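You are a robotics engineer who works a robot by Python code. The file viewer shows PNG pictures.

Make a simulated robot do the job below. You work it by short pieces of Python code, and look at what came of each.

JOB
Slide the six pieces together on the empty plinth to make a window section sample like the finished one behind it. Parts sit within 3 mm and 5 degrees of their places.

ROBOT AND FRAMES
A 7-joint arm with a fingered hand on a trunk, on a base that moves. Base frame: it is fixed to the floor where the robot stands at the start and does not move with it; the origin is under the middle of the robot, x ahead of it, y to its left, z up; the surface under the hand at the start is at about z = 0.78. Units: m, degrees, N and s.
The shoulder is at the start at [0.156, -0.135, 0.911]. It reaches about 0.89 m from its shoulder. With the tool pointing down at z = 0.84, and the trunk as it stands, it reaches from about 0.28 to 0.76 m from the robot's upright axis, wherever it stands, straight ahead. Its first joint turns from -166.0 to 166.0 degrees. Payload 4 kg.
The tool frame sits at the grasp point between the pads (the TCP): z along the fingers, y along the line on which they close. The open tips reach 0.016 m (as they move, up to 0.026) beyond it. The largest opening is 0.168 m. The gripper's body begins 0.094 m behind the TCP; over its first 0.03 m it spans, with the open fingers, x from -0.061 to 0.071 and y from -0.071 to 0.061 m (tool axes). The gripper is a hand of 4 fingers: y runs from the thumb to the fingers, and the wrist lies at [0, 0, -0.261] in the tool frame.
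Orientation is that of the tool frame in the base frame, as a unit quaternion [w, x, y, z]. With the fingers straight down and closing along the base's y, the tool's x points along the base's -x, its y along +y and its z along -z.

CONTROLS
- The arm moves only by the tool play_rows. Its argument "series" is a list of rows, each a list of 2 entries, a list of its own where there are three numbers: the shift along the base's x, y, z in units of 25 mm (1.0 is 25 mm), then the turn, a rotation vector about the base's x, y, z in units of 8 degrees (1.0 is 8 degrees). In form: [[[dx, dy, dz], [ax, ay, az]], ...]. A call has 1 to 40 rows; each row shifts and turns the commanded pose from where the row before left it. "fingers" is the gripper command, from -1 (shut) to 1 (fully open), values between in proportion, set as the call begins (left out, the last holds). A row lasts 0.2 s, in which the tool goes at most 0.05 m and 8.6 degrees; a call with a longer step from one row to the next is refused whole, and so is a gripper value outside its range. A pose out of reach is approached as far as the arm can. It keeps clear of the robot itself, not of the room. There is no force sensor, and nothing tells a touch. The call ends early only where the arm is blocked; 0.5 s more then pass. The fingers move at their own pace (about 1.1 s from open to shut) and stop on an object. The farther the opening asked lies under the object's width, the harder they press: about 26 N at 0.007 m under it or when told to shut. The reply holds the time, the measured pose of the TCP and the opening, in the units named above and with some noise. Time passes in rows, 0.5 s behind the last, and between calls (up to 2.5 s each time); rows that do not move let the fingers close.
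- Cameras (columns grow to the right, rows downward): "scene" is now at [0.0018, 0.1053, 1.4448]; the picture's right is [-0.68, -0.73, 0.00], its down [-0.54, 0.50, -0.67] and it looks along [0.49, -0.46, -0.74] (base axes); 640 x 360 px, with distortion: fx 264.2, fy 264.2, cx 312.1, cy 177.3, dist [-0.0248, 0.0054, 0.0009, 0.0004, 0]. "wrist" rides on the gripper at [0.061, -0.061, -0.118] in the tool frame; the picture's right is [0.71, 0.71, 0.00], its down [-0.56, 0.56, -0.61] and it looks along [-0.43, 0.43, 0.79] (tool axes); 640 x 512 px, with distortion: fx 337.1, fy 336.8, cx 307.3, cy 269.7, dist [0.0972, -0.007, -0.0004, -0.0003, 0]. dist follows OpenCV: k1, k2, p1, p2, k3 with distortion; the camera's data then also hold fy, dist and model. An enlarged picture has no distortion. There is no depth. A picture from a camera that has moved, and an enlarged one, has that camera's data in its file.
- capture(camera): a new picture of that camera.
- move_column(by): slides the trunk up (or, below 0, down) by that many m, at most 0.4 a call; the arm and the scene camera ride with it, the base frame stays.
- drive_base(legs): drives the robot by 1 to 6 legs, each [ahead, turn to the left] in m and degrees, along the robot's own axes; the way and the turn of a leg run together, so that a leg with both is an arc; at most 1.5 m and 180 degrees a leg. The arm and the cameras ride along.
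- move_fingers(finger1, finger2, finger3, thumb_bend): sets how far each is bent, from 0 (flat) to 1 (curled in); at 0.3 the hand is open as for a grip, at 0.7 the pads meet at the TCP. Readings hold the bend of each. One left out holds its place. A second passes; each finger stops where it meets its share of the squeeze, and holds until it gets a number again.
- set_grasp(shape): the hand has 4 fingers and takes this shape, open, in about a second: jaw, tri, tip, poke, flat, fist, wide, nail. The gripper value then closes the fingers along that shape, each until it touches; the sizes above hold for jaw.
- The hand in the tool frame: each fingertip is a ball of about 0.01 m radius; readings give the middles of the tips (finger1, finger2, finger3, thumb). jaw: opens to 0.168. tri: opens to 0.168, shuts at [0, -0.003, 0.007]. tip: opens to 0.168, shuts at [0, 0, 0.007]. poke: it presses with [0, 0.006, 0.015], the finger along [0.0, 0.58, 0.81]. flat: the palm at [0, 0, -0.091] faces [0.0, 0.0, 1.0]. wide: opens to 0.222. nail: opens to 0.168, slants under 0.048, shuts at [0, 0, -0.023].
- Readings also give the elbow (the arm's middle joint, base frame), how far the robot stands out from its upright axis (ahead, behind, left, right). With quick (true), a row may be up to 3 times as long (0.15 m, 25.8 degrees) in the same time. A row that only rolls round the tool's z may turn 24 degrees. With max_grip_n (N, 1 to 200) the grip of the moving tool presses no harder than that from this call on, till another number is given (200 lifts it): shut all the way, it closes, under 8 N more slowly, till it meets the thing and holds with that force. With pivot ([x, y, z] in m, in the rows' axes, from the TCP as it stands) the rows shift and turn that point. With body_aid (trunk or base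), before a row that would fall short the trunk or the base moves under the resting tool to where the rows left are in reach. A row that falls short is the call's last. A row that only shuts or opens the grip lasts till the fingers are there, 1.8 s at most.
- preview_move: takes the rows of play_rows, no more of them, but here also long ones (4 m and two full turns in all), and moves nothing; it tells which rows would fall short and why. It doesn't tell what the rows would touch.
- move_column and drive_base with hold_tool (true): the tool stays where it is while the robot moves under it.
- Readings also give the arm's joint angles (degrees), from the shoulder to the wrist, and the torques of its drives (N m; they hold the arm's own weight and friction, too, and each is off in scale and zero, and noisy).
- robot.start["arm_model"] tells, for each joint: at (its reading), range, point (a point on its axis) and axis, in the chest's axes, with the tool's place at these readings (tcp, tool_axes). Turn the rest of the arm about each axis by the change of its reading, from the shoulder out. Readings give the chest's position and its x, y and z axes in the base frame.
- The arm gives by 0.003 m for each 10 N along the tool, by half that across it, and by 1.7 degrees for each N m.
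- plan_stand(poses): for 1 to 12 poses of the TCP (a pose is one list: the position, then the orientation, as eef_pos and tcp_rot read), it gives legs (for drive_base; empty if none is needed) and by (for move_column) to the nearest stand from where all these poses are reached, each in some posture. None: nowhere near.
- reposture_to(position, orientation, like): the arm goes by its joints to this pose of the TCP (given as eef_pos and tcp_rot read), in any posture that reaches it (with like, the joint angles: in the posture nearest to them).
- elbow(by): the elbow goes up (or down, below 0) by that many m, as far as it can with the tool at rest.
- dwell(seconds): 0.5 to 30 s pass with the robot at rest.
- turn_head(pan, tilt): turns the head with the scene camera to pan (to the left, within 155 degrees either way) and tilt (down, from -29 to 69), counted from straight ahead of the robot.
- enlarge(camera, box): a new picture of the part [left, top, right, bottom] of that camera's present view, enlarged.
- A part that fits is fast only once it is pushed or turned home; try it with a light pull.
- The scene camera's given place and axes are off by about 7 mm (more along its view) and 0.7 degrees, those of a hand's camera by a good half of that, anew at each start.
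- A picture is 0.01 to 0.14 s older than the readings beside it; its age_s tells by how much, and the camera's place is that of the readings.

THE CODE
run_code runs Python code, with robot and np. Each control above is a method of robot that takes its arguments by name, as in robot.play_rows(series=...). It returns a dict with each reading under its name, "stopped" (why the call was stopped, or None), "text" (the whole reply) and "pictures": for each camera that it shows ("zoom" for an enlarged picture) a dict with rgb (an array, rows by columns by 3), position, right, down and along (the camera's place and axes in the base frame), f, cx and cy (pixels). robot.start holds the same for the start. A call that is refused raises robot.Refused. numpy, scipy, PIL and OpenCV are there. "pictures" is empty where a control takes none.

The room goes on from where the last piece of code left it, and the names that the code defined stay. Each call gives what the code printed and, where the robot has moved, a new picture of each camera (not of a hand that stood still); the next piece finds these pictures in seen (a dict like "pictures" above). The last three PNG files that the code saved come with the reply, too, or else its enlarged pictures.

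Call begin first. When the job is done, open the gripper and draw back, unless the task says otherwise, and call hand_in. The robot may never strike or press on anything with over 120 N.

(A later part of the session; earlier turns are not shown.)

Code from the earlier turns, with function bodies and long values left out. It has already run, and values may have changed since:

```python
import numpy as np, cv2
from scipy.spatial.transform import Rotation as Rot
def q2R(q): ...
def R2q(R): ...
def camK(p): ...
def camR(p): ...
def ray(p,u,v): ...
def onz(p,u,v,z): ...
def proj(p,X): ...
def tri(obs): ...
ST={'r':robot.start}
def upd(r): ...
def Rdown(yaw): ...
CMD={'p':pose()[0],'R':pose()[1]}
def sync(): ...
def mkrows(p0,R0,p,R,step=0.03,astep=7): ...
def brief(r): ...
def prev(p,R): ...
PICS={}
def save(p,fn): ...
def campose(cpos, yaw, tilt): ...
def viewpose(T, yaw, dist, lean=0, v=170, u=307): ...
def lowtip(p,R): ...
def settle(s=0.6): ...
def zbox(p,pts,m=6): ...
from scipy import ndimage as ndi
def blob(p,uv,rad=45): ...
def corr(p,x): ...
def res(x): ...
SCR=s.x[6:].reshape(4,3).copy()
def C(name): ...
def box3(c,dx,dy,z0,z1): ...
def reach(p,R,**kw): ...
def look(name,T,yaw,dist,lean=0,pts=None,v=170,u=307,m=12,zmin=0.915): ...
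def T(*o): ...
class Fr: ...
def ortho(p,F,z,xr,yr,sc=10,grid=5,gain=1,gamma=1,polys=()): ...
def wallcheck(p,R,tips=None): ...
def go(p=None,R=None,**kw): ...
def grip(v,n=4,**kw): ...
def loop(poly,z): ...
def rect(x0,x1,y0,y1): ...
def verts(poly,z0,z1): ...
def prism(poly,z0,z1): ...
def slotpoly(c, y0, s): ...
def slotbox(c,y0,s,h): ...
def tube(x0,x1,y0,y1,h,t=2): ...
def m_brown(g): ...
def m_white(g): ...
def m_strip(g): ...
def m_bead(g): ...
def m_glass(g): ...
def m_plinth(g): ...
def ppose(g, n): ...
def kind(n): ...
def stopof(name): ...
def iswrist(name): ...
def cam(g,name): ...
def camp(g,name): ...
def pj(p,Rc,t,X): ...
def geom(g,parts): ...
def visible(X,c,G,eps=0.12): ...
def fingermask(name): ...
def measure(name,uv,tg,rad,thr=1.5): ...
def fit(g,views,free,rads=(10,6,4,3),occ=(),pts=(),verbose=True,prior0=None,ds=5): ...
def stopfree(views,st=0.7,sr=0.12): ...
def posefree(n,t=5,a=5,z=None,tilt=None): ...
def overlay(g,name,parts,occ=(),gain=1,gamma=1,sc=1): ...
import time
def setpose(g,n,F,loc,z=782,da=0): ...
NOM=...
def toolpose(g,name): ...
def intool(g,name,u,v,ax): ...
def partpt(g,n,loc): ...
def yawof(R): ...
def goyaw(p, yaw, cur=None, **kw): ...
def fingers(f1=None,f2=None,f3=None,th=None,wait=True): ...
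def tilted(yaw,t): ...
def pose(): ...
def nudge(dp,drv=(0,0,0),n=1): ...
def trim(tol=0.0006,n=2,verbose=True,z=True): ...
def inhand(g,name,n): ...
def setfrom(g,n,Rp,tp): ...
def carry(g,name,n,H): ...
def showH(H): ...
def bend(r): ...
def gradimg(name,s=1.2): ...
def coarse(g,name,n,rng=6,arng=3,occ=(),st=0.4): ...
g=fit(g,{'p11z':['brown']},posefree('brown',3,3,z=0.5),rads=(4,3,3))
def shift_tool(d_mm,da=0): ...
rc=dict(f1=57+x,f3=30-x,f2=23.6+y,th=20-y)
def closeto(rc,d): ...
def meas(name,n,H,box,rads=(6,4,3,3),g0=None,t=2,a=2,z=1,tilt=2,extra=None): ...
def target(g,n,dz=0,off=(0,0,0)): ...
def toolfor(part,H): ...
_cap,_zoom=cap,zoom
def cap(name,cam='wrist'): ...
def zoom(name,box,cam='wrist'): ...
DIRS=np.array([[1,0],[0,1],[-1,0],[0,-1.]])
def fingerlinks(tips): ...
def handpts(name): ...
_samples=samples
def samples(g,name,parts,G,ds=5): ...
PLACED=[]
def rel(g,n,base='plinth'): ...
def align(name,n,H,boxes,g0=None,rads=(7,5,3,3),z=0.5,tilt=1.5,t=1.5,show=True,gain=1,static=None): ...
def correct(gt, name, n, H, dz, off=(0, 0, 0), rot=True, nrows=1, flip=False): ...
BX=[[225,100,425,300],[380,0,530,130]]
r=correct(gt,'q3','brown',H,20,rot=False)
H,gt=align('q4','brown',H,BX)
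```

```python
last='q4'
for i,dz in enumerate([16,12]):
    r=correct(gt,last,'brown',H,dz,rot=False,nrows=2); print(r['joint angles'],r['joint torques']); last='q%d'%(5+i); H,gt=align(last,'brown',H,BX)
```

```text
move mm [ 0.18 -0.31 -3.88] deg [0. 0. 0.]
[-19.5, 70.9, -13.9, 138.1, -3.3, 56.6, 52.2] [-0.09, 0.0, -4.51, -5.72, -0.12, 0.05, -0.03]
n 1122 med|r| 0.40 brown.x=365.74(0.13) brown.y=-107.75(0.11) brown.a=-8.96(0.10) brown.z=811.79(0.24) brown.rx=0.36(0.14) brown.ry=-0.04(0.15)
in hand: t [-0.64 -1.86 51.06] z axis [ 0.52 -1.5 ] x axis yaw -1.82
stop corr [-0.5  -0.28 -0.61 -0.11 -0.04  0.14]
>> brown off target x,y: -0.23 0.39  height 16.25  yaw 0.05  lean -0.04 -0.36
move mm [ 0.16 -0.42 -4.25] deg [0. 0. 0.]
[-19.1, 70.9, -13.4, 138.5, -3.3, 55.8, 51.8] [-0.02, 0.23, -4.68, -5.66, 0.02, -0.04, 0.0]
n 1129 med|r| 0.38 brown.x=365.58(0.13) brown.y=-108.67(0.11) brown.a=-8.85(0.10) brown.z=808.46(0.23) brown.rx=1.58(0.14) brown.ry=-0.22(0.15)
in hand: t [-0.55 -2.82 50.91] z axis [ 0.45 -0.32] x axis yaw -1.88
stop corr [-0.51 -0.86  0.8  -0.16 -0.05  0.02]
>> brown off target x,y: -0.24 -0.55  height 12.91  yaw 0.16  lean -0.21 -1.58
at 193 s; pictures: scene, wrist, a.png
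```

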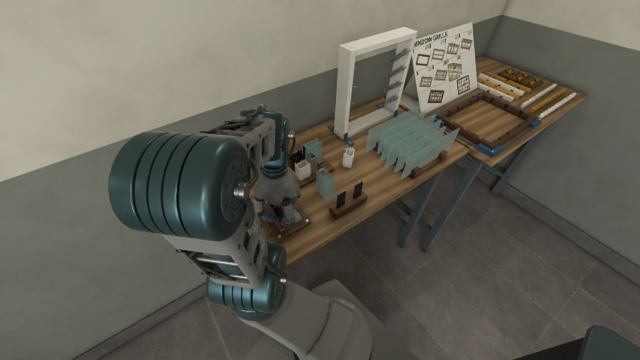

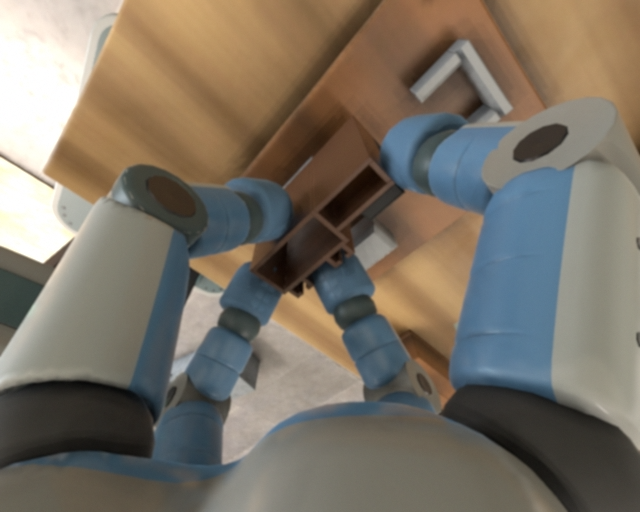

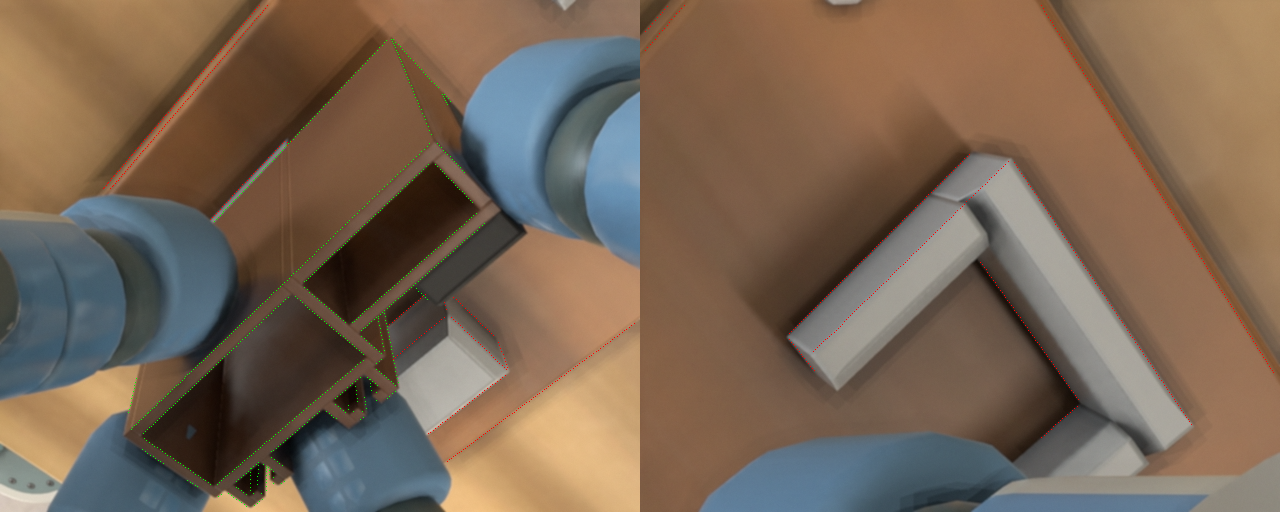

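```python
def correct_top(gt,name,n,dz,hz,nrows=2,gain=1):
    # bring the gripped point (height hz on the part) over its place, bottom to height dz; no turn
    Rp,tp=ppose(gt,n); top=tp+Rp@np.array([0,0,hz]); tg=target(gt,n,dz)[1]
    dp=np.r_[(tg[:2]-top[:2])*gain,tg[2]-tp[2]]/1000; print('move mm',np.round(dp*1000,2)); nudge(dp,n=nrows); r=settle(0.5); sync(); print(r['joint angles'],r['joint torques']); return r
for i,dz in enumerate([10,6]):
    correct_top(gt,last,'brown',dz,45,gain=0.8); last='q%d'%(7+i); H,gt=align(last,'brown',H,BX)
```

```text
move mm [ 0.55  1.37 -2.91]
[-19.7, 70.2, -12.9, 138.6, -2.3, 55.1, 52.3] [-0.11, 0.0, -4.7, -5.79, -0.15, 0.0, -0.01]
n 1109 med|r| 0.40 brown.x=366.28(0.14) brown.y=-108.08(0.11) brown.a=-8.92(0.10) brown.z=806.22(0.24) brown.rx=0.25(0.13) brown.ry=0.39(0.16)
in hand: t [-0.61 -2.2  50.75] z axis [ 0.59 -1.21] x axis yaw -1.82
stop corr [-0.92 -1.17 -0.15 -0.02  0.    0.12]
>> brown off target x,y: 0.36 0.14  height 10.68  yaw 0.09  lean 0.39 -0.25
move mm [-0.52  0.13 -4.68]
[-19.7, 70.1, -12.4, 139.2, -2.3, 54.0, 52.2] [-0.13, 0.08, -4.67, -5.66, -0.14, 0.0, -0.03]
n 1117 med|r| 0.42 brown.x=366.24(0.14) brown.y=-108.03(0.11) brown.a=-8.90(0.10) brown.z=801.01(0.22) brown.rx=0.34(0.14) brown.ry=0.24(0.16)
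in hand: t [-0.63 -2.16 50.94] z axis [ 0.54 -1.15] x axis yaw -1.85
stop corr [-0.25 -0.14  0.26 -0.1  -0.05  0.14]
>> brown off target x,y: 0.31 0.18  height 5.46  yaw 0.11  lean 0.24 -0.34
at 195 s; pictures: scene, wrist, a.png
```

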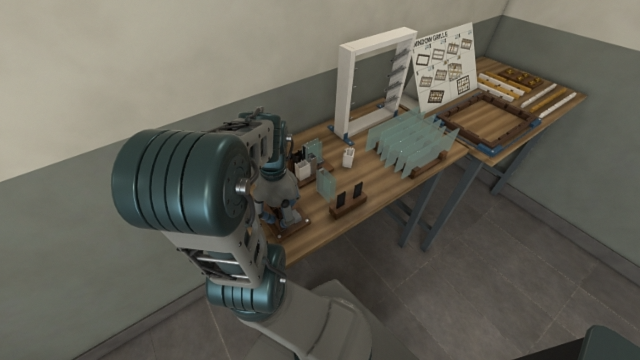

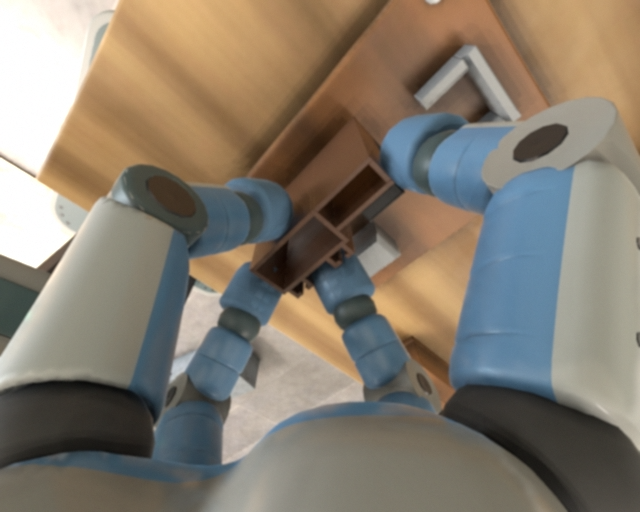

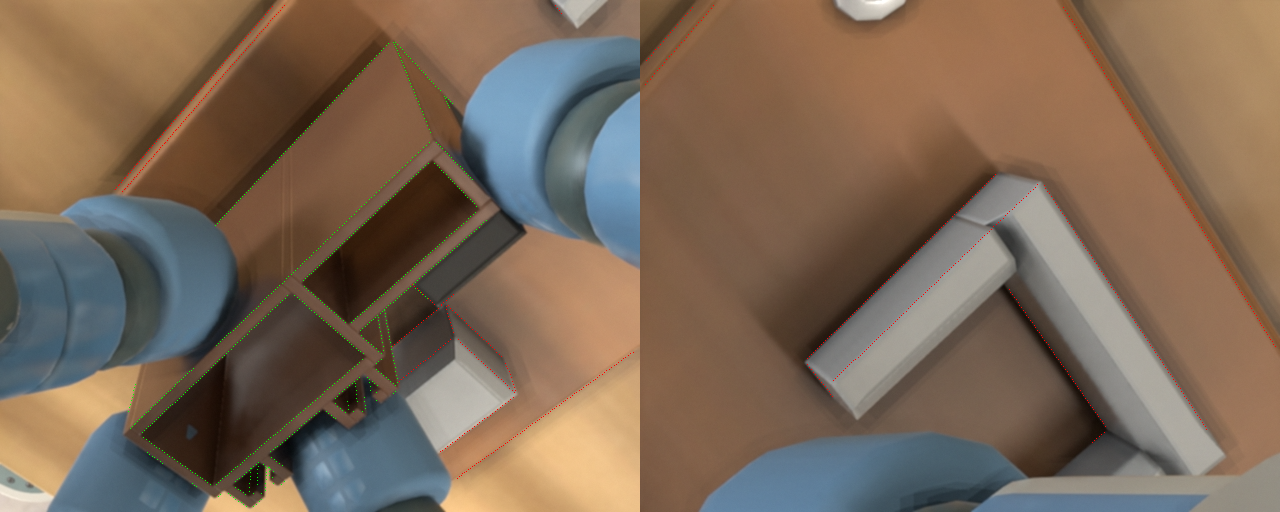

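```python
correct_top(gt,last,'brown',-0.6,45,gain=0.5,nrows=3); last='q9'; H,gt=align(last,'brown',H,BX)
```

```text
move mm [-0.24  0.08 -6.06]
[-24.2, 75.7, -9.2, 137.2, -2.1, 52.6, 51.0] [-0.76, 0.01, -3.88, -4.25, -0.32, 0.27, -0.04]
n 1091 med|r| 0.43 brown.x=364.64(0.21) brown.y=-108.10(0.12) brown.a=-9.17(0.12) brown.z=795.47(0.23) brown.rx=0.01(0.14) brown.ry=0.24(0.21)
in hand: t [-0.52 -2.56 52.01] z axis [ 0.48 -1.42] x axis yaw -1.59
stop corr [-0.03  0.21  0.56  0.04  0.09  0.15]
>> brown off target x,y: -1.26 -0.13  height -0.08  yaw -0.16  lean 0.24 -0.01
at 197 s; pictures: scene, wrist, a.png
```

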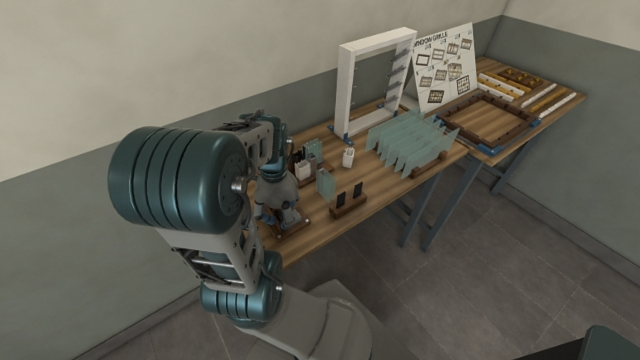

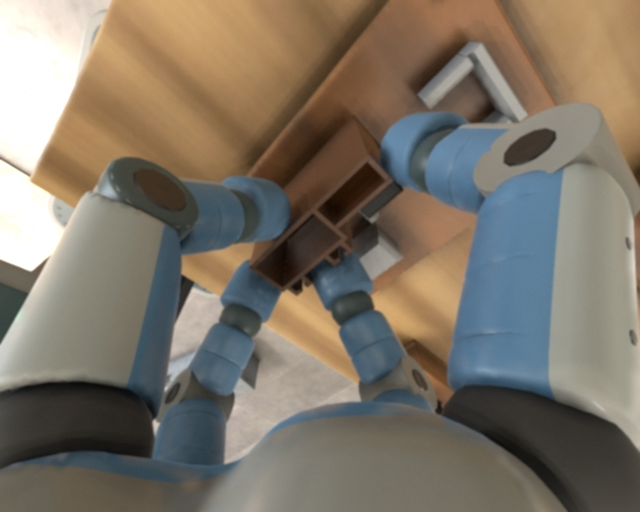

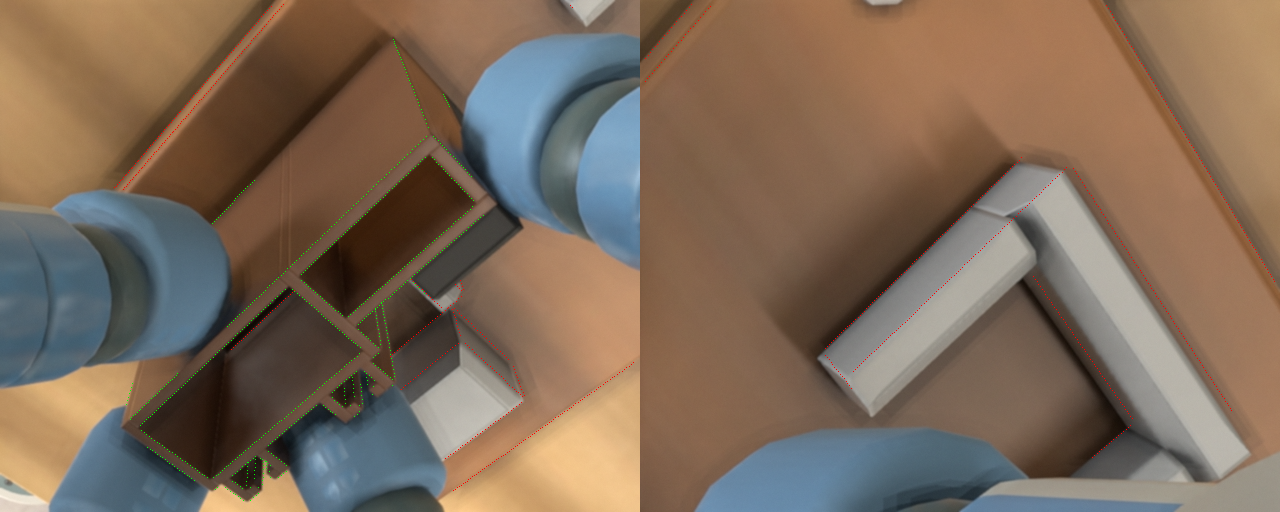

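```python
print(ST['r']['text'])
closeto(rc,2); closeto(rc,12)
go(CMD['p']+[0,0,0.05],step=0.012); go([0.385,-0.135,0.95]); settle()
def setplaced(g,n):
    for k in ('rx','ry'): g[n+'.'+k]=0
    g.update({n+'.par':'plinth',n+'.x':NOM[n][0],n+'.y':NOM[n][1],n+'.z':0,n+'.a':0})
    if n not in PLACED: PLACED.append(n)
setplaced(g,'brown')
fingers(0.38,0.38,0.38,0.38)
def survey(name,rads=(10,7,5,3,3),free=None,gain=1.2):
    global g
    w=cap(name); c=camp(g,name); zoom(name+'_0',zbox(c,SCR,12)); Rp,tp=ppose(g,'plinth')
    zoom(name+'_1',zbox(c,np.array([tp+Rp@[x,y,z] for x in(-56,14) for y in(-38,38) for z in(40,70)])/1000,2))
    v={name+'_0':['plinth']+PLACED,name+'_1':['plinth']+PLACED}
    gt=fit(g,v,stopfree(v,1,0.15),rads=(10,7,5),verbose=False); fr=stopfree(v,1,0.15)
    for n in (PLACED if free is None else free): fr.update(posefree(n,0.7,1,z=1,tilt=0.5))
    gt=fit(gt,v,fr,rads=rads[1:]); print('stop corr',np.round([gt[stopof(name)+'.%d'%i] for i in range(6)],2))
    save(np.hstack([cv2.copyMakeBorder(i,0,512-i.shape[0],0,0,0) for i in [overlay(gt,k,v[k],gain=gain) for k in v]]),'a.png'); return gt
gt=survey('r0')
```

```text
t: 197.0
eef_pos: [0.3674, -0.1121, 0.8474]
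tcp_rot: [-0.012, 0.995, -0.095, 0.005]
grip_width: 0.043
shape: fingers
bend: [0.49, 0.66, 0.61, 0.63]
fingertips: [[0.0537, -0.0001, 0.0082], [0.0004, 0.0171, 0.0082], [-0.0285, -0.0005, 0.0085], [-0.0001, -0.0211, 0.0054]]
joint angles: [-24.2, 75.7, -9.2, 137.2, -2.1, 52.6, 51.0]
joint torques: [-0.76, 0.01, -3.88, -4.25, -0.32, 0.27, -0.04]
elbow: [0.2084, 0.074, 1.2572]
trunk travel left (down, up): [-0.475, 0.115]
robot x, y, heading: [-0.0006, 0.0011, 0.1]
stands out: [0.461, 0.255, 0.267, 0.267]
chest position: [-0.0006, 0.0001, 0.9912]
chest axes: [[1.0, -0.0001, 0.0002], [0.0001, 1.0, 0.0], [-0.0002, 0.0, 1.0]]
head pan, tilt: [-43.0, 47.7]
bend [0.47, 0.63, 0.58, 0.63] tips [[58.0, -0.6, 7.8], [0.3, 23.9, 7.3], [-34.2, 0.0, 6.2], [0.9, -23.6, 7.0]] None
bend [0.42, 0.58, 0.54, 0.58] tips [[69.3, -0.3, 7.0], [-0.3, 34.0, 6.0], [-42.6, 0.1, 7.6], [0.1, -35.7, 7.1]] None
t 201.8 pos [ 0.366  -0.1125  0.8976] err mm [-1.4 -0.4  0.2] rot err [0.1 0.1 0. ] w 0.0618 stop None
t 202.8 pos [ 0.386  -0.136   0.9481] err mm [ 1.  -1.  -1.9] rot err [0.1 0.2 0. ] w 0.0618 stop None
bend [0.38, 0.38, 0.38, 0.38] tips [[77.4, -0.4, 7.4], [-0.6, 77.4, 8.1], [-77.3, 0.9, 7.0], [-0.4, -76.9, 6.5]] None
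n 1652 med|r| 0.32 brown.x=-34.58(0.33) brown.y=26.88(0.21) brown.a=-0.28(0.11) brown.z=-0.70(0.42) brown.rx=-0.04(0.22) brown.ry=-0.29(0.28)
stop corr [-0.66 -0.4  -1.16 -0.01  0.07  0.05]
at 206 s; pictures: scene, wrist, a.png
```

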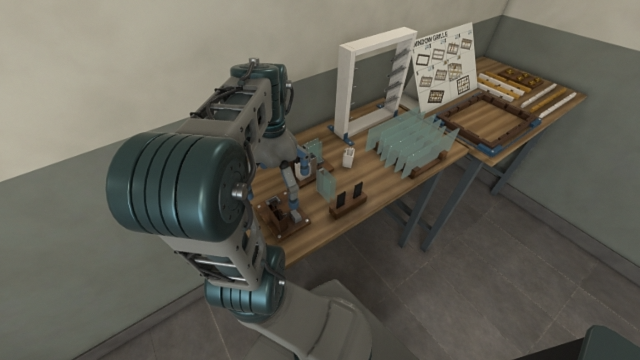

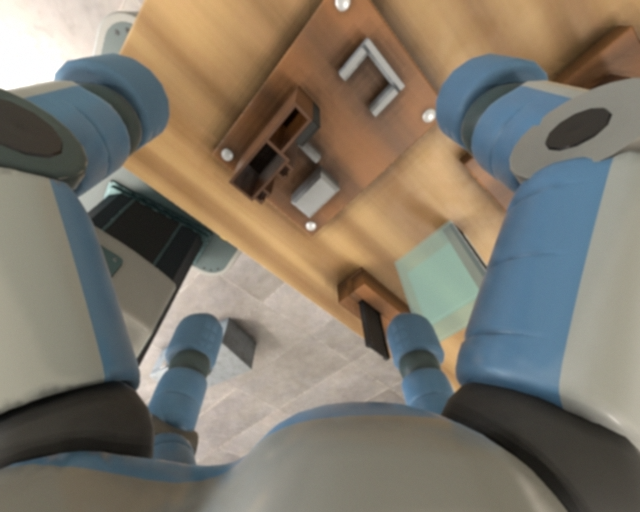

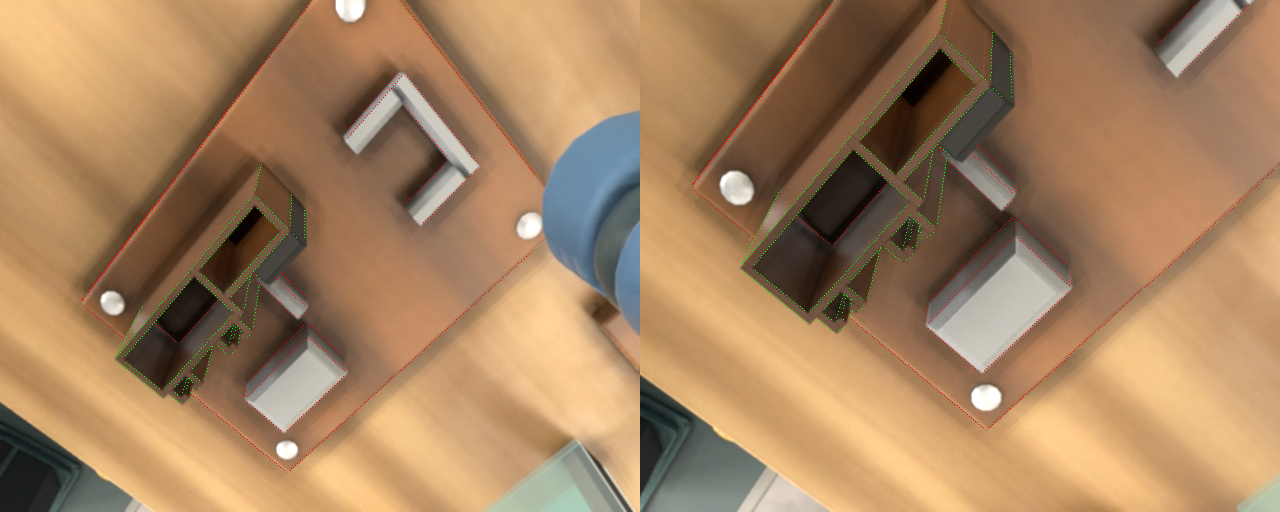

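```python
fingers(f1=bend(36),f2=bend(46),f3=bend(34),th=bend(41))
CMD['yaw']=-190.6
yw=g['white.a']-90
goyaw([0.40,-0.33,0.98],yw,astep=7)
pw=partpt(g,'white',(0,0,45+7))/1000
go(pw+[0,0,0.11]); go(pw+[0,0,0.075],step=0.015); settle(); print(ST['r']['joint angles'])
cap('u0'); save(overlay(g,'u0',['white','glass9','bead9'],sc=2),'a.png')
```

```text
bend [0.57, 0.52, 0.58, 0.55] tips [[36.5, 0.3, 6.7], [-0.4, 47.2, 6.7], [-35.2, 0.6, 7.3], [-0.9, -40.8, 6.3]] None
t 209.7 pos [ 0.4    -0.3319  0.9756] err mm [ 0.  -1.9 -4.4] rot err [ 0.4 -0.   0.2] w 0.0402 stop None
t 211.2 pos [ 0.4083 -0.4518  0.9398] err mm [ 0.5 -0.4 -4.4] rot err [ 0.4 -0.   0.2] w 0.0402 stop None
t 212.2 pos [ 0.409  -0.4516  0.9057] err mm [ 1.2 -0.2 -3.5] rot err [ 0.4 -0.   0. ] w 0.0402 stop None
[15.4, 50.0, 29.9, 73.9, -0.9, 76.4, -5.7]
at 213 s; pictures: scene, wrist, a.png
```

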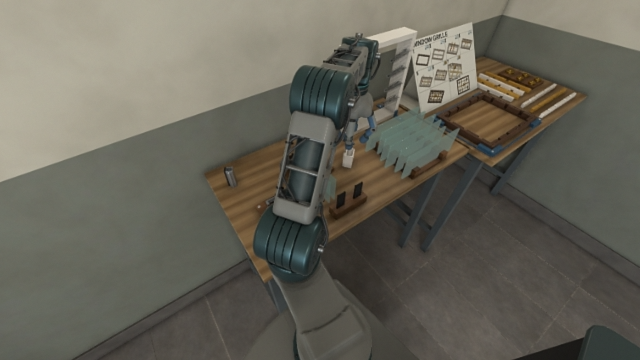

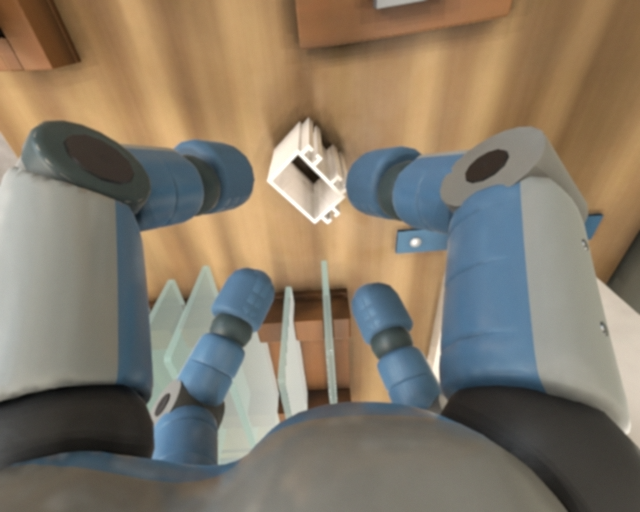

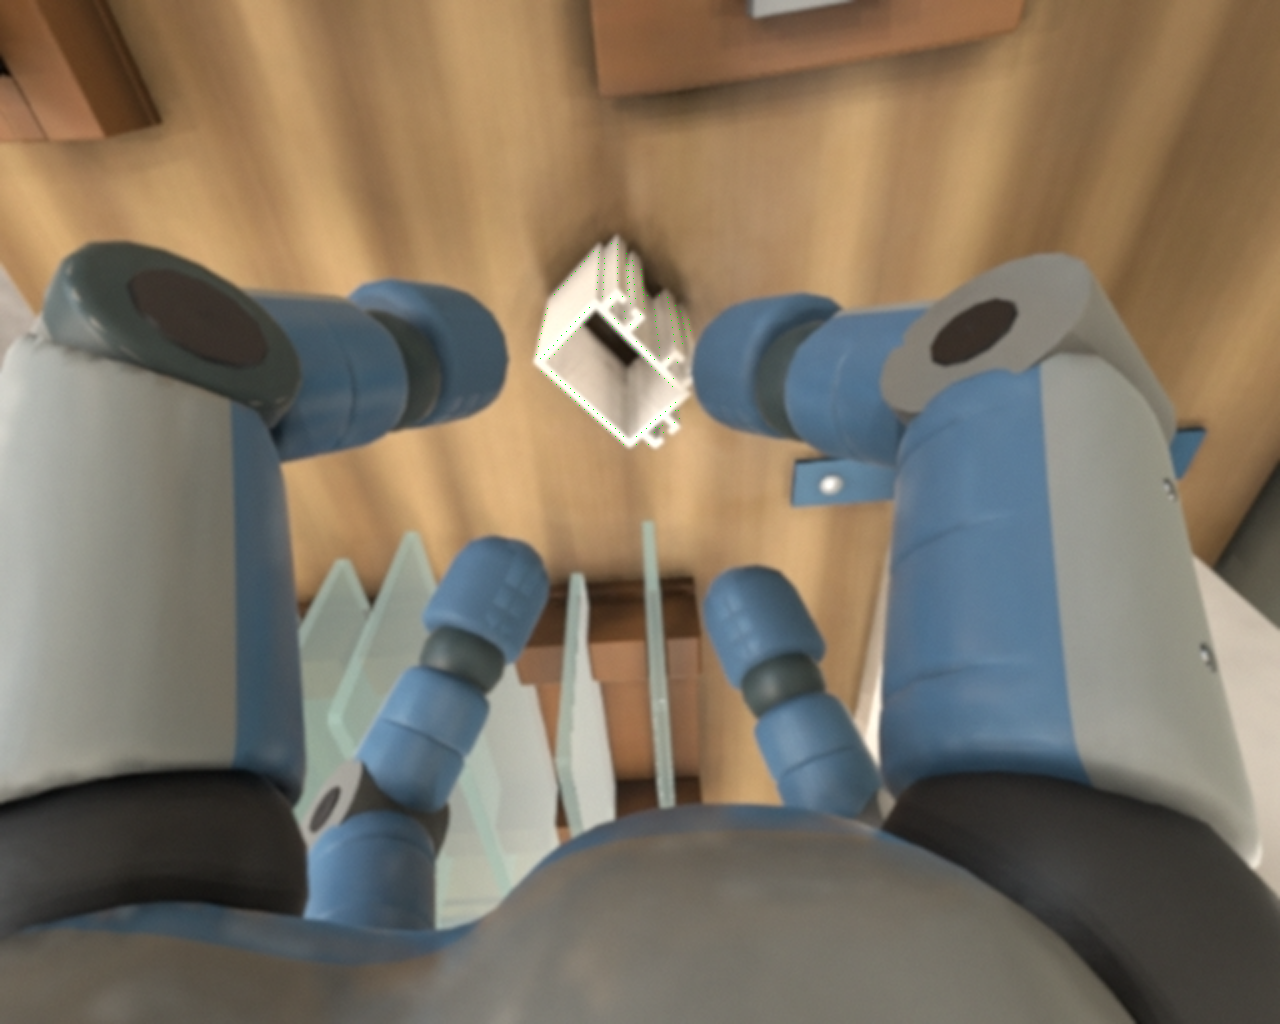

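```python
trim(n=1); go(pw+[0,0,0.03],step=0.012); settle(0.5); trim(n=1); go(pw,step=0.008); settle(0.5); brief(ST['r'])
BW=[225,130,395,310]
def locate(name,n,box,g0=None,rng=4,z=1,show=True,occ=(),gain=1):
    cap(name); zoom(name+'z',box); gt=coarse(g if g0 is None else g0,name+'z',n,rng,2,occ=occ); gt=fit(gt,{name+'z':[n]},posefree(n,3,3,z=z),rads=(4,3,3),occ=occ)
    H=inhand(gt,name+'z',n); showH(H)
    if show: save(overlay(gt,name+'z',[n],occ=occ,gain=gain),'a.png')
    return H,gt
H,gt=locate('u1','white',BW)
```

```text
t 213.9 pos [ 0.4062 -0.4512  0.9092] err mm [-1.6  0.2  0. ] rot err [-0.   0.1 -0.1] w 0.0402 stop None
t 215.0 pos [ 0.4074 -0.451   0.8637] err mm [-0.4  0.4 -0.5] rot err [-0.1  0.2 -0.1] w 0.0402 stop None
t 215.5 pos [ 0.4077 -0.4514  0.8638] err mm [-0.1 -0.  -0.4] rot err [-0.2  0.2 -0.1] w 0.0402 stop None
t 216.7 pos [ 0.4067 -0.452   0.8356] err mm [-1.1 -0.6  1.4] rot err [-0.   0.1 -0.1] w 0.0402 stop None
t 217.2 pos [ 0.4067 -0.4518  0.8358] err mm [-1.1 -0.4  1.6] rot err [-0.2  0.2 -0.1] w 0.0402 stop None
coarse white 2.84 0.0 [1.2 1.2]
n 716 med|r| 0.43 white.x=408.58(0.03) white.y=-451.23(0.09) white.a=-58.98(0.09) white.z=780.46(0.15)
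in hand: t [ 1.6   1.   54.74] z axis [-0.2  -0.07] x axis yaw 90.1
at 217 s; pictures: scene, wrist, a.png
```

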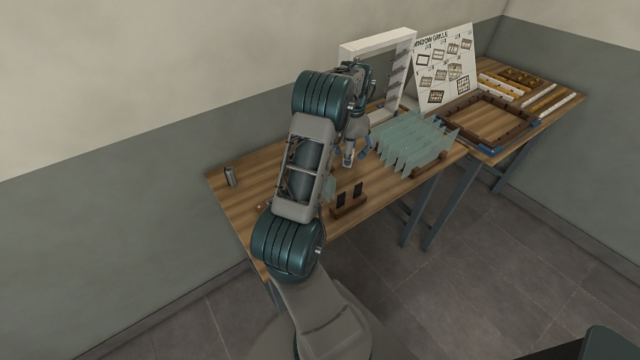

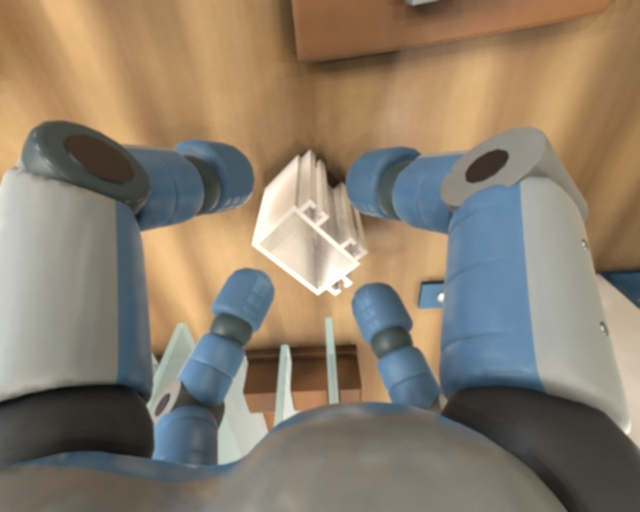

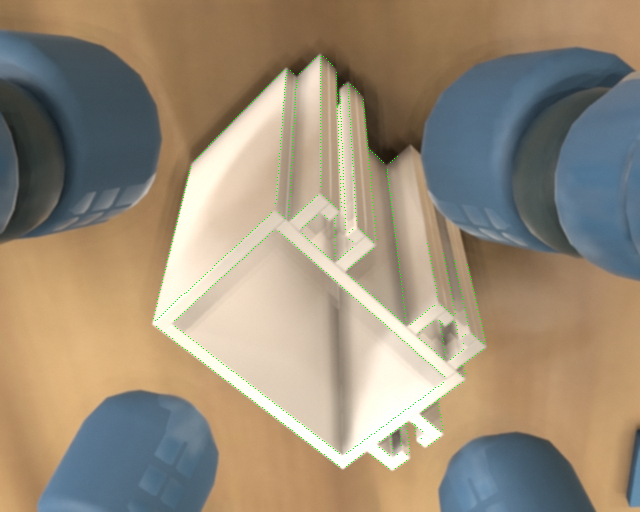

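```python
shift_tool([H[1][0]*0.7,H[1][1]*0.7,H[1][2]-52])
H,gt=locate('u2','white',BW,g0=gt)
x,y=H[1][:2]; rc=dict(f1=26.6+x,f3=23-x,f2=36+y,th=30-y); print(rc)
closeto(rc,3); closeto(rc,0); closeto(rc,dict(f1=-3.5,f3=-3,f2=-3.6,th=-2.2)); closeto(rc,dict(f1=-5.5,f3=-4.8,f2=-6,th=-3))
H,gt=meas('u3','white',H,BW)
go(CMD['p']+[0,0,0.015],step=0.005); settle(1)
H,gt=meas('u4','white',H,BW); save(overlay(gt,'u4z',['white']),'a.png'); print(ST['r']['fingertips'])
```

```text
coarse white 3.08 0.0 [-1.6  0.4]
n 780 med|r| 0.36 white.x=407.13(0.03) white.y=-450.72(0.09) white.a=-58.92(0.09) white.z=780.67(0.13)
in hand: t [ 0.78  1.11 50.88] z axis [-0.31 -0.14] x axis yaw 90.02
{'f1': np.float64(27.384025873158137), 'f3': np.float64(22.215974126841864), 'f2': np.float64(37.1090070427342), 'th': np.float64(28.8909929572658)}
bend [0.6, 0.55, 0.62, 0.59] tips [[30.6, 0.3, 6.8], [-0.3, 41.6, 6.6], [-26.1, 0.5, 6.7], [-0.6, -33.6, 6.9]] None
bend [0.61, 0.56, 0.64, 0.61] tips [[28.5, -0.4, 7.7], [-0.2, 39.1, 7.0], [-21.8, 0.0, 6.5], [-0.1, -28.4, 7.0]] None
bend [0.63, 0.58, 0.65, 0.62] tips [[24.0, -0.2, 7.0], [-0.2, 34.1, 7.2], [-20.6, 0.5, 6.0], [-0.9, -26.1, 7.1]] None
bend [0.63, 0.58, 0.64, 0.63] tips [[22.6, 0.5, 5.7], [-0.2, 34.1, 7.2], [-20.7, 0.3, 6.1], [0.1, -27.3, 8.1]] None
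n 510 med|r| 0.98 white.x=408.67(0.16) white.y=-449.68(0.22) white.a=-56.39(0.15) white.z=781.89(0.26) white.rx=1.50(0.18) white.ry=-0.42(0.12)
in hand: t [ 2.89  0.87 49.63] z axis [-1.83 -0.52] x axis yaw 87.49
t 226.4 pos [ 0.4079 -0.4531  0.8472] err mm [ 0.4 -0.1 -0.2] rot err [-0.2  0.2 -0.1] w 0.0196 stop None
n 485 med|r| 0.72 white.x=409.76(0.11) white.y=-450.82(0.19) white.a=-57.26(0.15) white.z=795.95(0.48) white.rx=2.79(0.16) white.ry=-0.14(0.11)
in hand: t [ 3.96  0.04 50.6 ] z axis [-3.11 -0.19] x axis yaw 88.4
[[0.0227, -0.0007, 0.0066], [-0.0003, 0.0357, 0.008], [-0.0219, 0.0003, 0.0082], [-0.0009, -0.0278, 0.0056]]
at 227 s; pictures: scene, wrist, a.png
```

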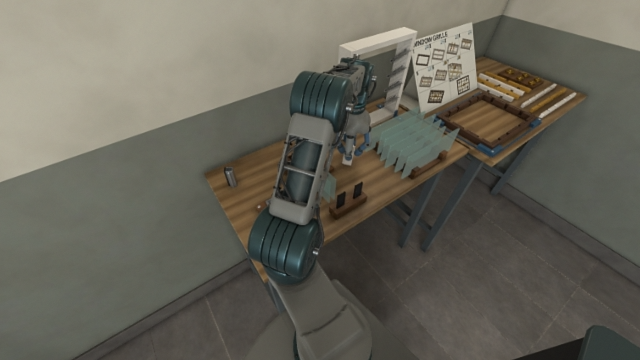

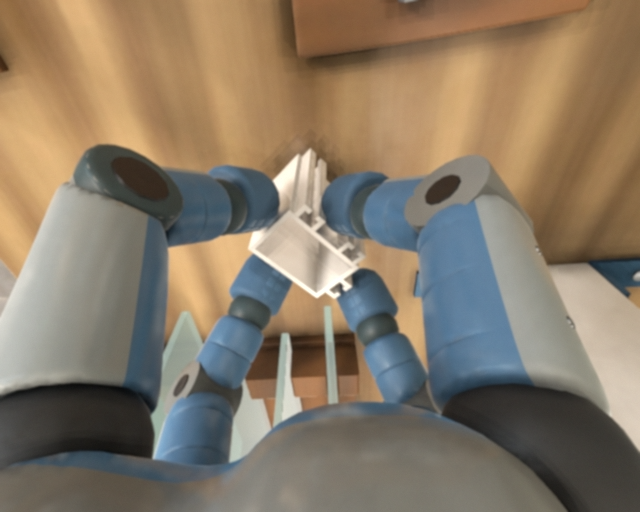

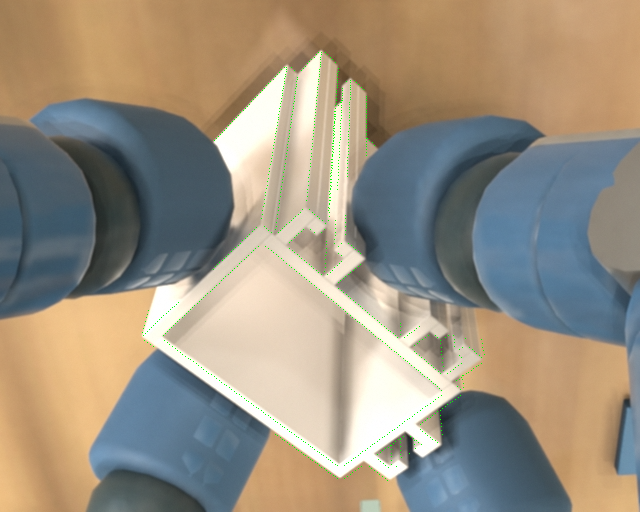

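```python
from scipy.optimize import minimize
def search6(g,names,n,hz,st=1.2,sz=0.7,sr=2.0,N=1500,occ=(),seed=0):
    rs=np.random.RandomState(seed); G=geom(g,[n]+list(occ)); Rp,tp=ppose(g,n); c=tp+Rp@[0,0,hz]; D=[]
    for name in names:
        o=samples(g,name,[n],G,ds=6)
        if not o or not len(o[0][1]): continue
        _,idx,ts,uv,tg=o[0]; E=G[n][0]; D.append((name,E[idx,0]+(E[idx,1]-E[idx,0])*ts[:,None],np.c_[-tg[:,1],tg[:,0]],cam(g,name)))
    sg=np.array([st,st,sz,sr,sr,sr])
    def score(P,s):
        Rs=Rot.from_rotvec(P[:,3:],degrees=True).as_matrix(); tot=[]
        for name,X,nr,(Rc,t) in D:
            gx,gy=gradimg(name,s); Y=np.einsum('kij,nj->kni',Rs,X-c)+c+P[:,None,:3]
            q=pj(PICS[name],Rc,t,Y.reshape(-1,3)).reshape(len(P),-1,2).astype('f')
            v=cv2.remap(gx,q[...,0],q[...,1],cv2.INTER_LINEAR)*nr[None,:,0,None]+cv2.remap(gy,q[...,0],q[...,1],cv2.INTER_LINEAR)*nr[None,:,1,None]
            tot.append(np.sqrt(np.minimum(np.linalg.norm(v,axis=2),12)))
        return np.hstack(tot).mean(1)-0.004*((P/sg)**2).sum(1)
    P=rs.randn(N,6)*sg; P[0]=0
    for k,s in [(0.4,2.0),(0.3,2.0),(0.2,1.2),(0.12,1.2),(0.07,1.2),(0.04,1.2)]:
        sc=score(P,s); top=P[np.argsort(-sc)[:25]]; P=np.repeat(top,40,0)+rs.randn(1000,6)*sg*k; P[::40]=top
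    sc=score(P,1.2); b=P[sc.argmax()]; Rb=Rot.from_rotvec(b[3:],degrees=True).as_matrix()
    g=dict(g); setfrom(g,n,Rb@Rp,Rb@(tp-c)+c+b[:3]); print('search',round(sc.max(),3),np.round(b,2)); return g
t0=time.time(); gt=search6(gt,['u4z'],'white',45); print(time.time()-t0)
gt=fit(gt,{'u4z':['white']},posefree('white',1,1,z=0.7,tilt=1),rads=(3,3)); H=inhand(gt,'u4z','white'); showH(H); save(overlay(gt,'u4z',['white']),'a.png')
```

```text
search 3.028 [-0.24 -0.48 -1.44  0.12 -0.39 -0.23]
1.2203073501586914
n 556 med|r| 0.52 white.x=409.60(0.10) white.y=-451.30(0.14) white.a=-57.38(0.12) white.z=794.34(0.19) white.rx=3.09(0.12) white.ry=0.04(0.09)
in hand: t [ 3.59  0.37 52.22] z axis [-3.4  -0.01] x axis yaw 88.51
at 227 s; pictures: a.png
```

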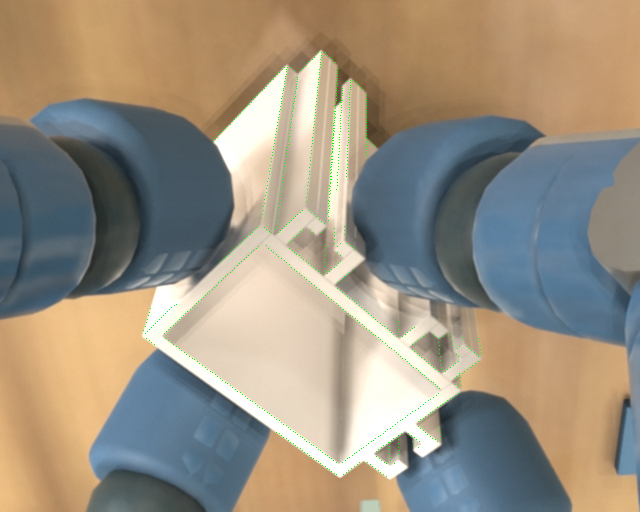

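```python
def screwpts(g,names):
    out=[]
    for name in names:
        p=PICS[name]; Rc,t=cam(g,name); im=p['rgb'].astype(float); sat=(im.max(2)-im.min(2))/(im.max(2)+1e-6)
        lab,n=ndi.label(ndi.binary_fill_holes((im[...,2]>120)&(sat<0.25)))
        for x,y in [(-62.5,-46),(-62.5,46),(62.5,46),(62.5,-46)]:
            X=partpt(g,'plinth',(x,y,1)); uv=pj(p,Rc,t,X[None])[0]; rr=4.4*p['f']/((X-t)@Rc[:,2]); Hh,W=lab.shape
            if not(rr*1.4<uv[0]<W-rr*1.4 and rr*1.4<uv[1]<Hh-rr*1.4): continue
            l=lab[int(uv[1]),int(uv[0])]
            if l==0: continue
            ys,xs=np.nonzero(lab==l); ev=np.sqrt(np.linalg.eigvalsh(np.cov(xs,ys)))*2/rr
            if 0.78<ev[0] and ev[1]<1.25: out.append((name,'plinth',(x,y,1),xs.mean(),ys.mean()))
    return out
def searchstop(g,names,parts,occ=(),N=1200):
    rs=np.random.RandomState(1); G=geom(g,list(parts)+list(occ)); D=[]
    for name in names:
        for n,idx,ts,uv,tg in samples(g,name,parts,G,ds=6):
            if len(idx): E=G[n][0]; D.append((name,E[idx,0]+(E[idx,1]-E[idx,0])*ts[:,None],np.c_[-tg[:,1],tg[:,0]],cam(g,name)))
    sg=np.array([1,1,0.8])
    def score(P,s):
        tot=[]
        for name,X,nr,(Rc,t) in D:
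            gx,gy=gradimg(name,s); q=pj(PICS[name],Rc,t,(X[None]-P[:,None]).reshape(-1,3)).reshape(len(P),-1,2).astype('f')
            v=cv2.remap(gx,q[...,0],q[...,1],cv2.INTER_LINEAR)*nr[None,:,0,None]+cv2.remap(gy,q[...,0],q[...,1],cv2.INTER_LINEAR)*nr[None,:,1,None]
            tot.append(np.sqrt(np.minimum(np.linalg.norm(v,axis=2),12)))
        return np.hstack(tot).mean(1)-0.004*((P/sg)**2).sum(1)
    P=rs.randn(N,3)*sg
    for k,s in [(0.25,2.0),(0.1,1.2)]:
        top=P[np.argsort(-score(P,s))[:15]]; P=np.repeat(top,20,0)+rs.randn(300,3)*sg*k; P[::20]=top
    b=P[score(P,1.2).argmax()]; g=dict(g); s=stopof(names[0])
    for i in range(3): g[s+'.%d'%i]=g.get(s+'.%d'%i,0)+b[i]
    return g
import io,contextlib
def align(name,n,H,boxes,hz=45,g0=None,z=0.5,tilt=1.5,t=1.5,show=True,gain=1,static=None,search=True,sr=1.5,st_=0.8,sz=0.6):
    cap(name); gt=dict(g if g0 is None else g0); v={}; st=(['plinth']+PLACED) if static is None else static
    for i,b in enumerate(boxes): zoom('%s_%d'%(name,i),b); v['%s_%d'%(name,i)]=st
    carry(gt,name,n,H); gt=searchstop(gt,list(v),st,occ=[n]); sp=screwpts(gt,list(v)); carry(gt,name,n,H)
    gt=fit(gt,v,stopfree(v,1,0.12),rads=(4,3),occ=[n],verbose=False,pts=sp)
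    carry(gt,name,n,H)
    if search: gt=search6(gt,list(v),n,hz,st=st_,sz=sz,sr=sr,occ=st)
    v={k:st+[n] for k in v}
    gt=fit(gt,v,{**stopfree(v,1,0.12),**posefree(n,t,2,z=z,tilt=tilt)},rads=(3,3),pts=sp)
    H=inhand(gt,name,n); showH(H); tt,a,tl=rel(gt,n)
    print('stop corr',np.round([gt[stopof(name)+'.%d'%i] for i in range(6)],2))
    print('>> %s off target x,y: %.2f %.2f  height %.2f  yaw %.2f  lean %.2f %.2f'%(n,tt[0]-NOM[n][0],tt[1]-NOM[n][1],tt[2],(a+90)%180-90,*tl))
    if show:
        ims=[overlay(gt,k,v[k],gain=gain) for k in v]; save(np.hstack([cv2.copyMakeBorder(i,0,512-i.shape[0],0,0,0) for i in ims]),'a.png')
    return H,gt
go(CMD['p']+[0,0,0.13],step=0.02)
p,R=toolfor(target(g,'white',32),H); print(p,yawof(R))
go([0.38,-0.25,0.977],Rdown(-120),step=0.02); go([p[0],p[1],0.965],R,step=0.02); CMD['yaw']=-99
go(p+[0,0,0.03],step=0.015); settle(0.5); trim(n=1); go(p,step=0.01); settle(); brief(ST['r']); print(ST['r']['joint angles'])
```

```text
t 229.5 pos [ 0.4066 -0.4538  0.9759] err mm [-0.9 -0.8 -1.5] rot err [-0.   0.1 -0.1] w 0.0208 stop None
[ 0.3575 -0.1589  0.8799] -100.50636836829234
t 232.3 pos [ 0.3781 -0.2491  0.9777] err mm [-1.9  0.9  0.7] rot err [-0.1 -0.1  0. ] w 0.0171 stop None
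t 233.8 pos [ 0.3542 -0.1576  0.9661] err mm [-3.3  1.3  1.1] rot err [-0.2  0.2 -0. ] w 0.0184 stop None
t 235.1 pos [ 0.3551 -0.1582  0.9112] err mm [-2.4  0.7  1.3] rot err [-0.   0.2 -0.3] w 0.0201 stop None
t 236.9 pos [ 0.3574 -0.1581  0.91  ] err mm [-0.1  0.8  0.1] rot err [-0.4 -0.3  0.3] w 0.0213 stop None
t 238.0 pos [ 0.359  -0.1598  0.8815] err mm [ 1.5 -0.9  1.6] rot err [-0.4 -0.3  0.3] w 0.0213 stop None
t 238.6 pos [ 0.3592 -0.16    0.8817] err mm [ 1.7 -1.1  1.8] rot err [-0.4 -0.3  0.3] w 0.0213 stop None
[-12.6, 63.1, -16.1, 136.2, 4.8, 57.2, -44.4]
at 239 s; pictures: scene, wrist
```

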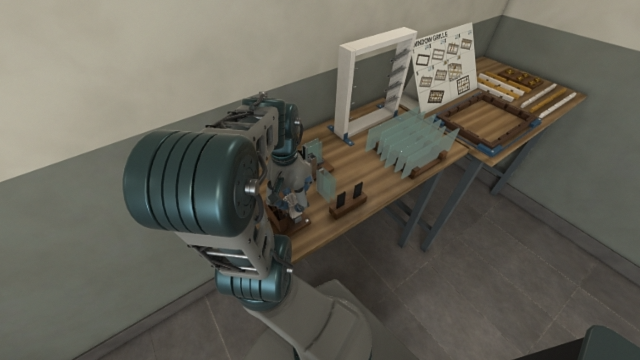

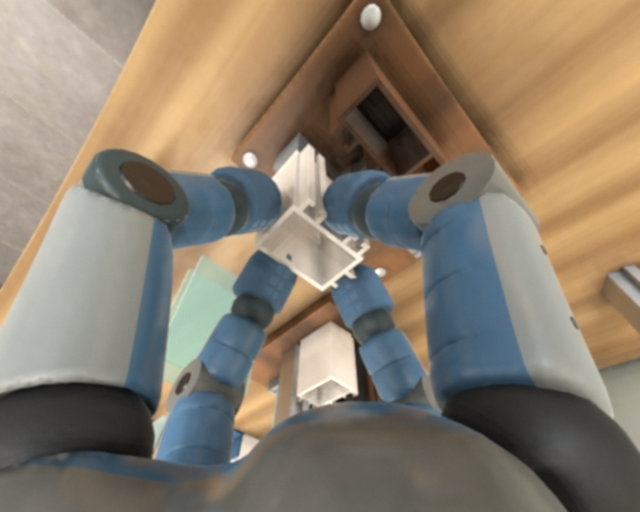

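```python
print(ST['r']['fingertips'],ST['r']['bend'])
BXW=[[225,125,395,305],[310,0,480,180]]
H,gt=align('u5','white',H,BXW,sr=3,st_=1.5,sz=2.5)
```

```text
[[0.024, 0.0, 0.0074], [-0.0004, 0.0324, 0.0083], [-0.0178, 0.0, 0.006], [0.0, -0.0274, 0.0073]] [0.63, 0.59, 0.66, 0.62]
search 2.844 [ 1.    1.2  -4.06 -1.2   1.85  1.81]
pts [[-1, -1], [-1, 1]]
n 1779 med|r| 0.44 white.x=360.08(0.10) white.y=-158.92(0.11) white.a=-7.03(0.13) white.z=825.07(0.22) white.rx=-2.01(0.10) white.ry=1.71(0.09)
in hand: t [ 3.94 -0.46 55.64] z axis [-1.59  1.7 ] x axis yaw 86.72
stop corr [ 1.23 -1.47  0.65  0.01  0.23 -0.05]
>> white off target x,y: 2.19 -0.05  height 29.53  yaw 1.98  lean 1.64 2.06
at 239 s; pictures: a.png
```

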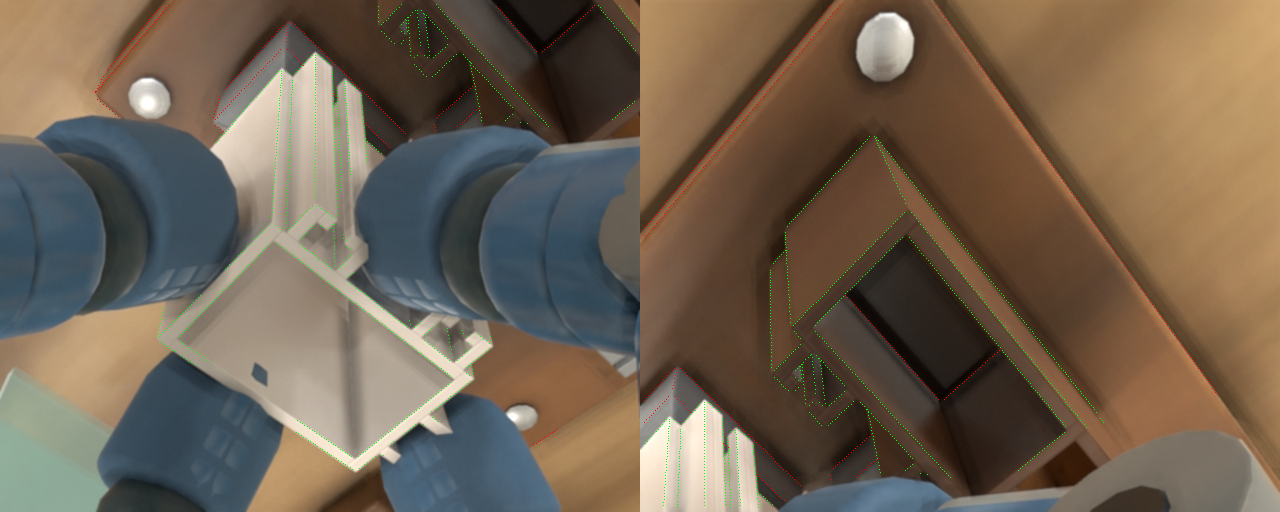

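```python
r=correct(gt,'u5','white',H,21,nrows=2); print(r['joint angles'],r['fingertips']); H,gt=align('u6','white',H,BXW,hz=48,sz=1.2); last='u6'
```

```text
move mm [-4.12 -1.29 -8.59] deg [ 1.75 -1.97 -1.98]
[-10.3, 65.9, -16.6, 138.5, -0.4, 55.9, -43.3] [[0.024, 0.0, 0.0074], [-0.0004, 0.0324, 0.0083], [-0.0178, 0.0, 0.006], [0.0, -0.0274, 0.0073]]
search 2.94 [ 0.03 -0.05 -0.41  0.46 -0.11  0.28]
pts [[-2, 1]]
n 1655 med|r| 0.38 white.x=357.03(0.10) white.y=-157.71(0.11) white.a=-8.73(0.13) white.z=816.38(0.24) white.rx=0.19(0.10) white.ry=0.14(0.09)
in hand: t [ 3.95 -0.53 55.56] z axis [-1.57  1.73] x axis yaw 86.67
stop corr [ 0.96 -1.35  1.17 -0.03  0.11  0.02]
>> white off target x,y: -1.01 0.67  height 20.83  yaw 0.28  lean 0.14 -0.19
at 240 s; pictures: scene, wrist, a.png
```

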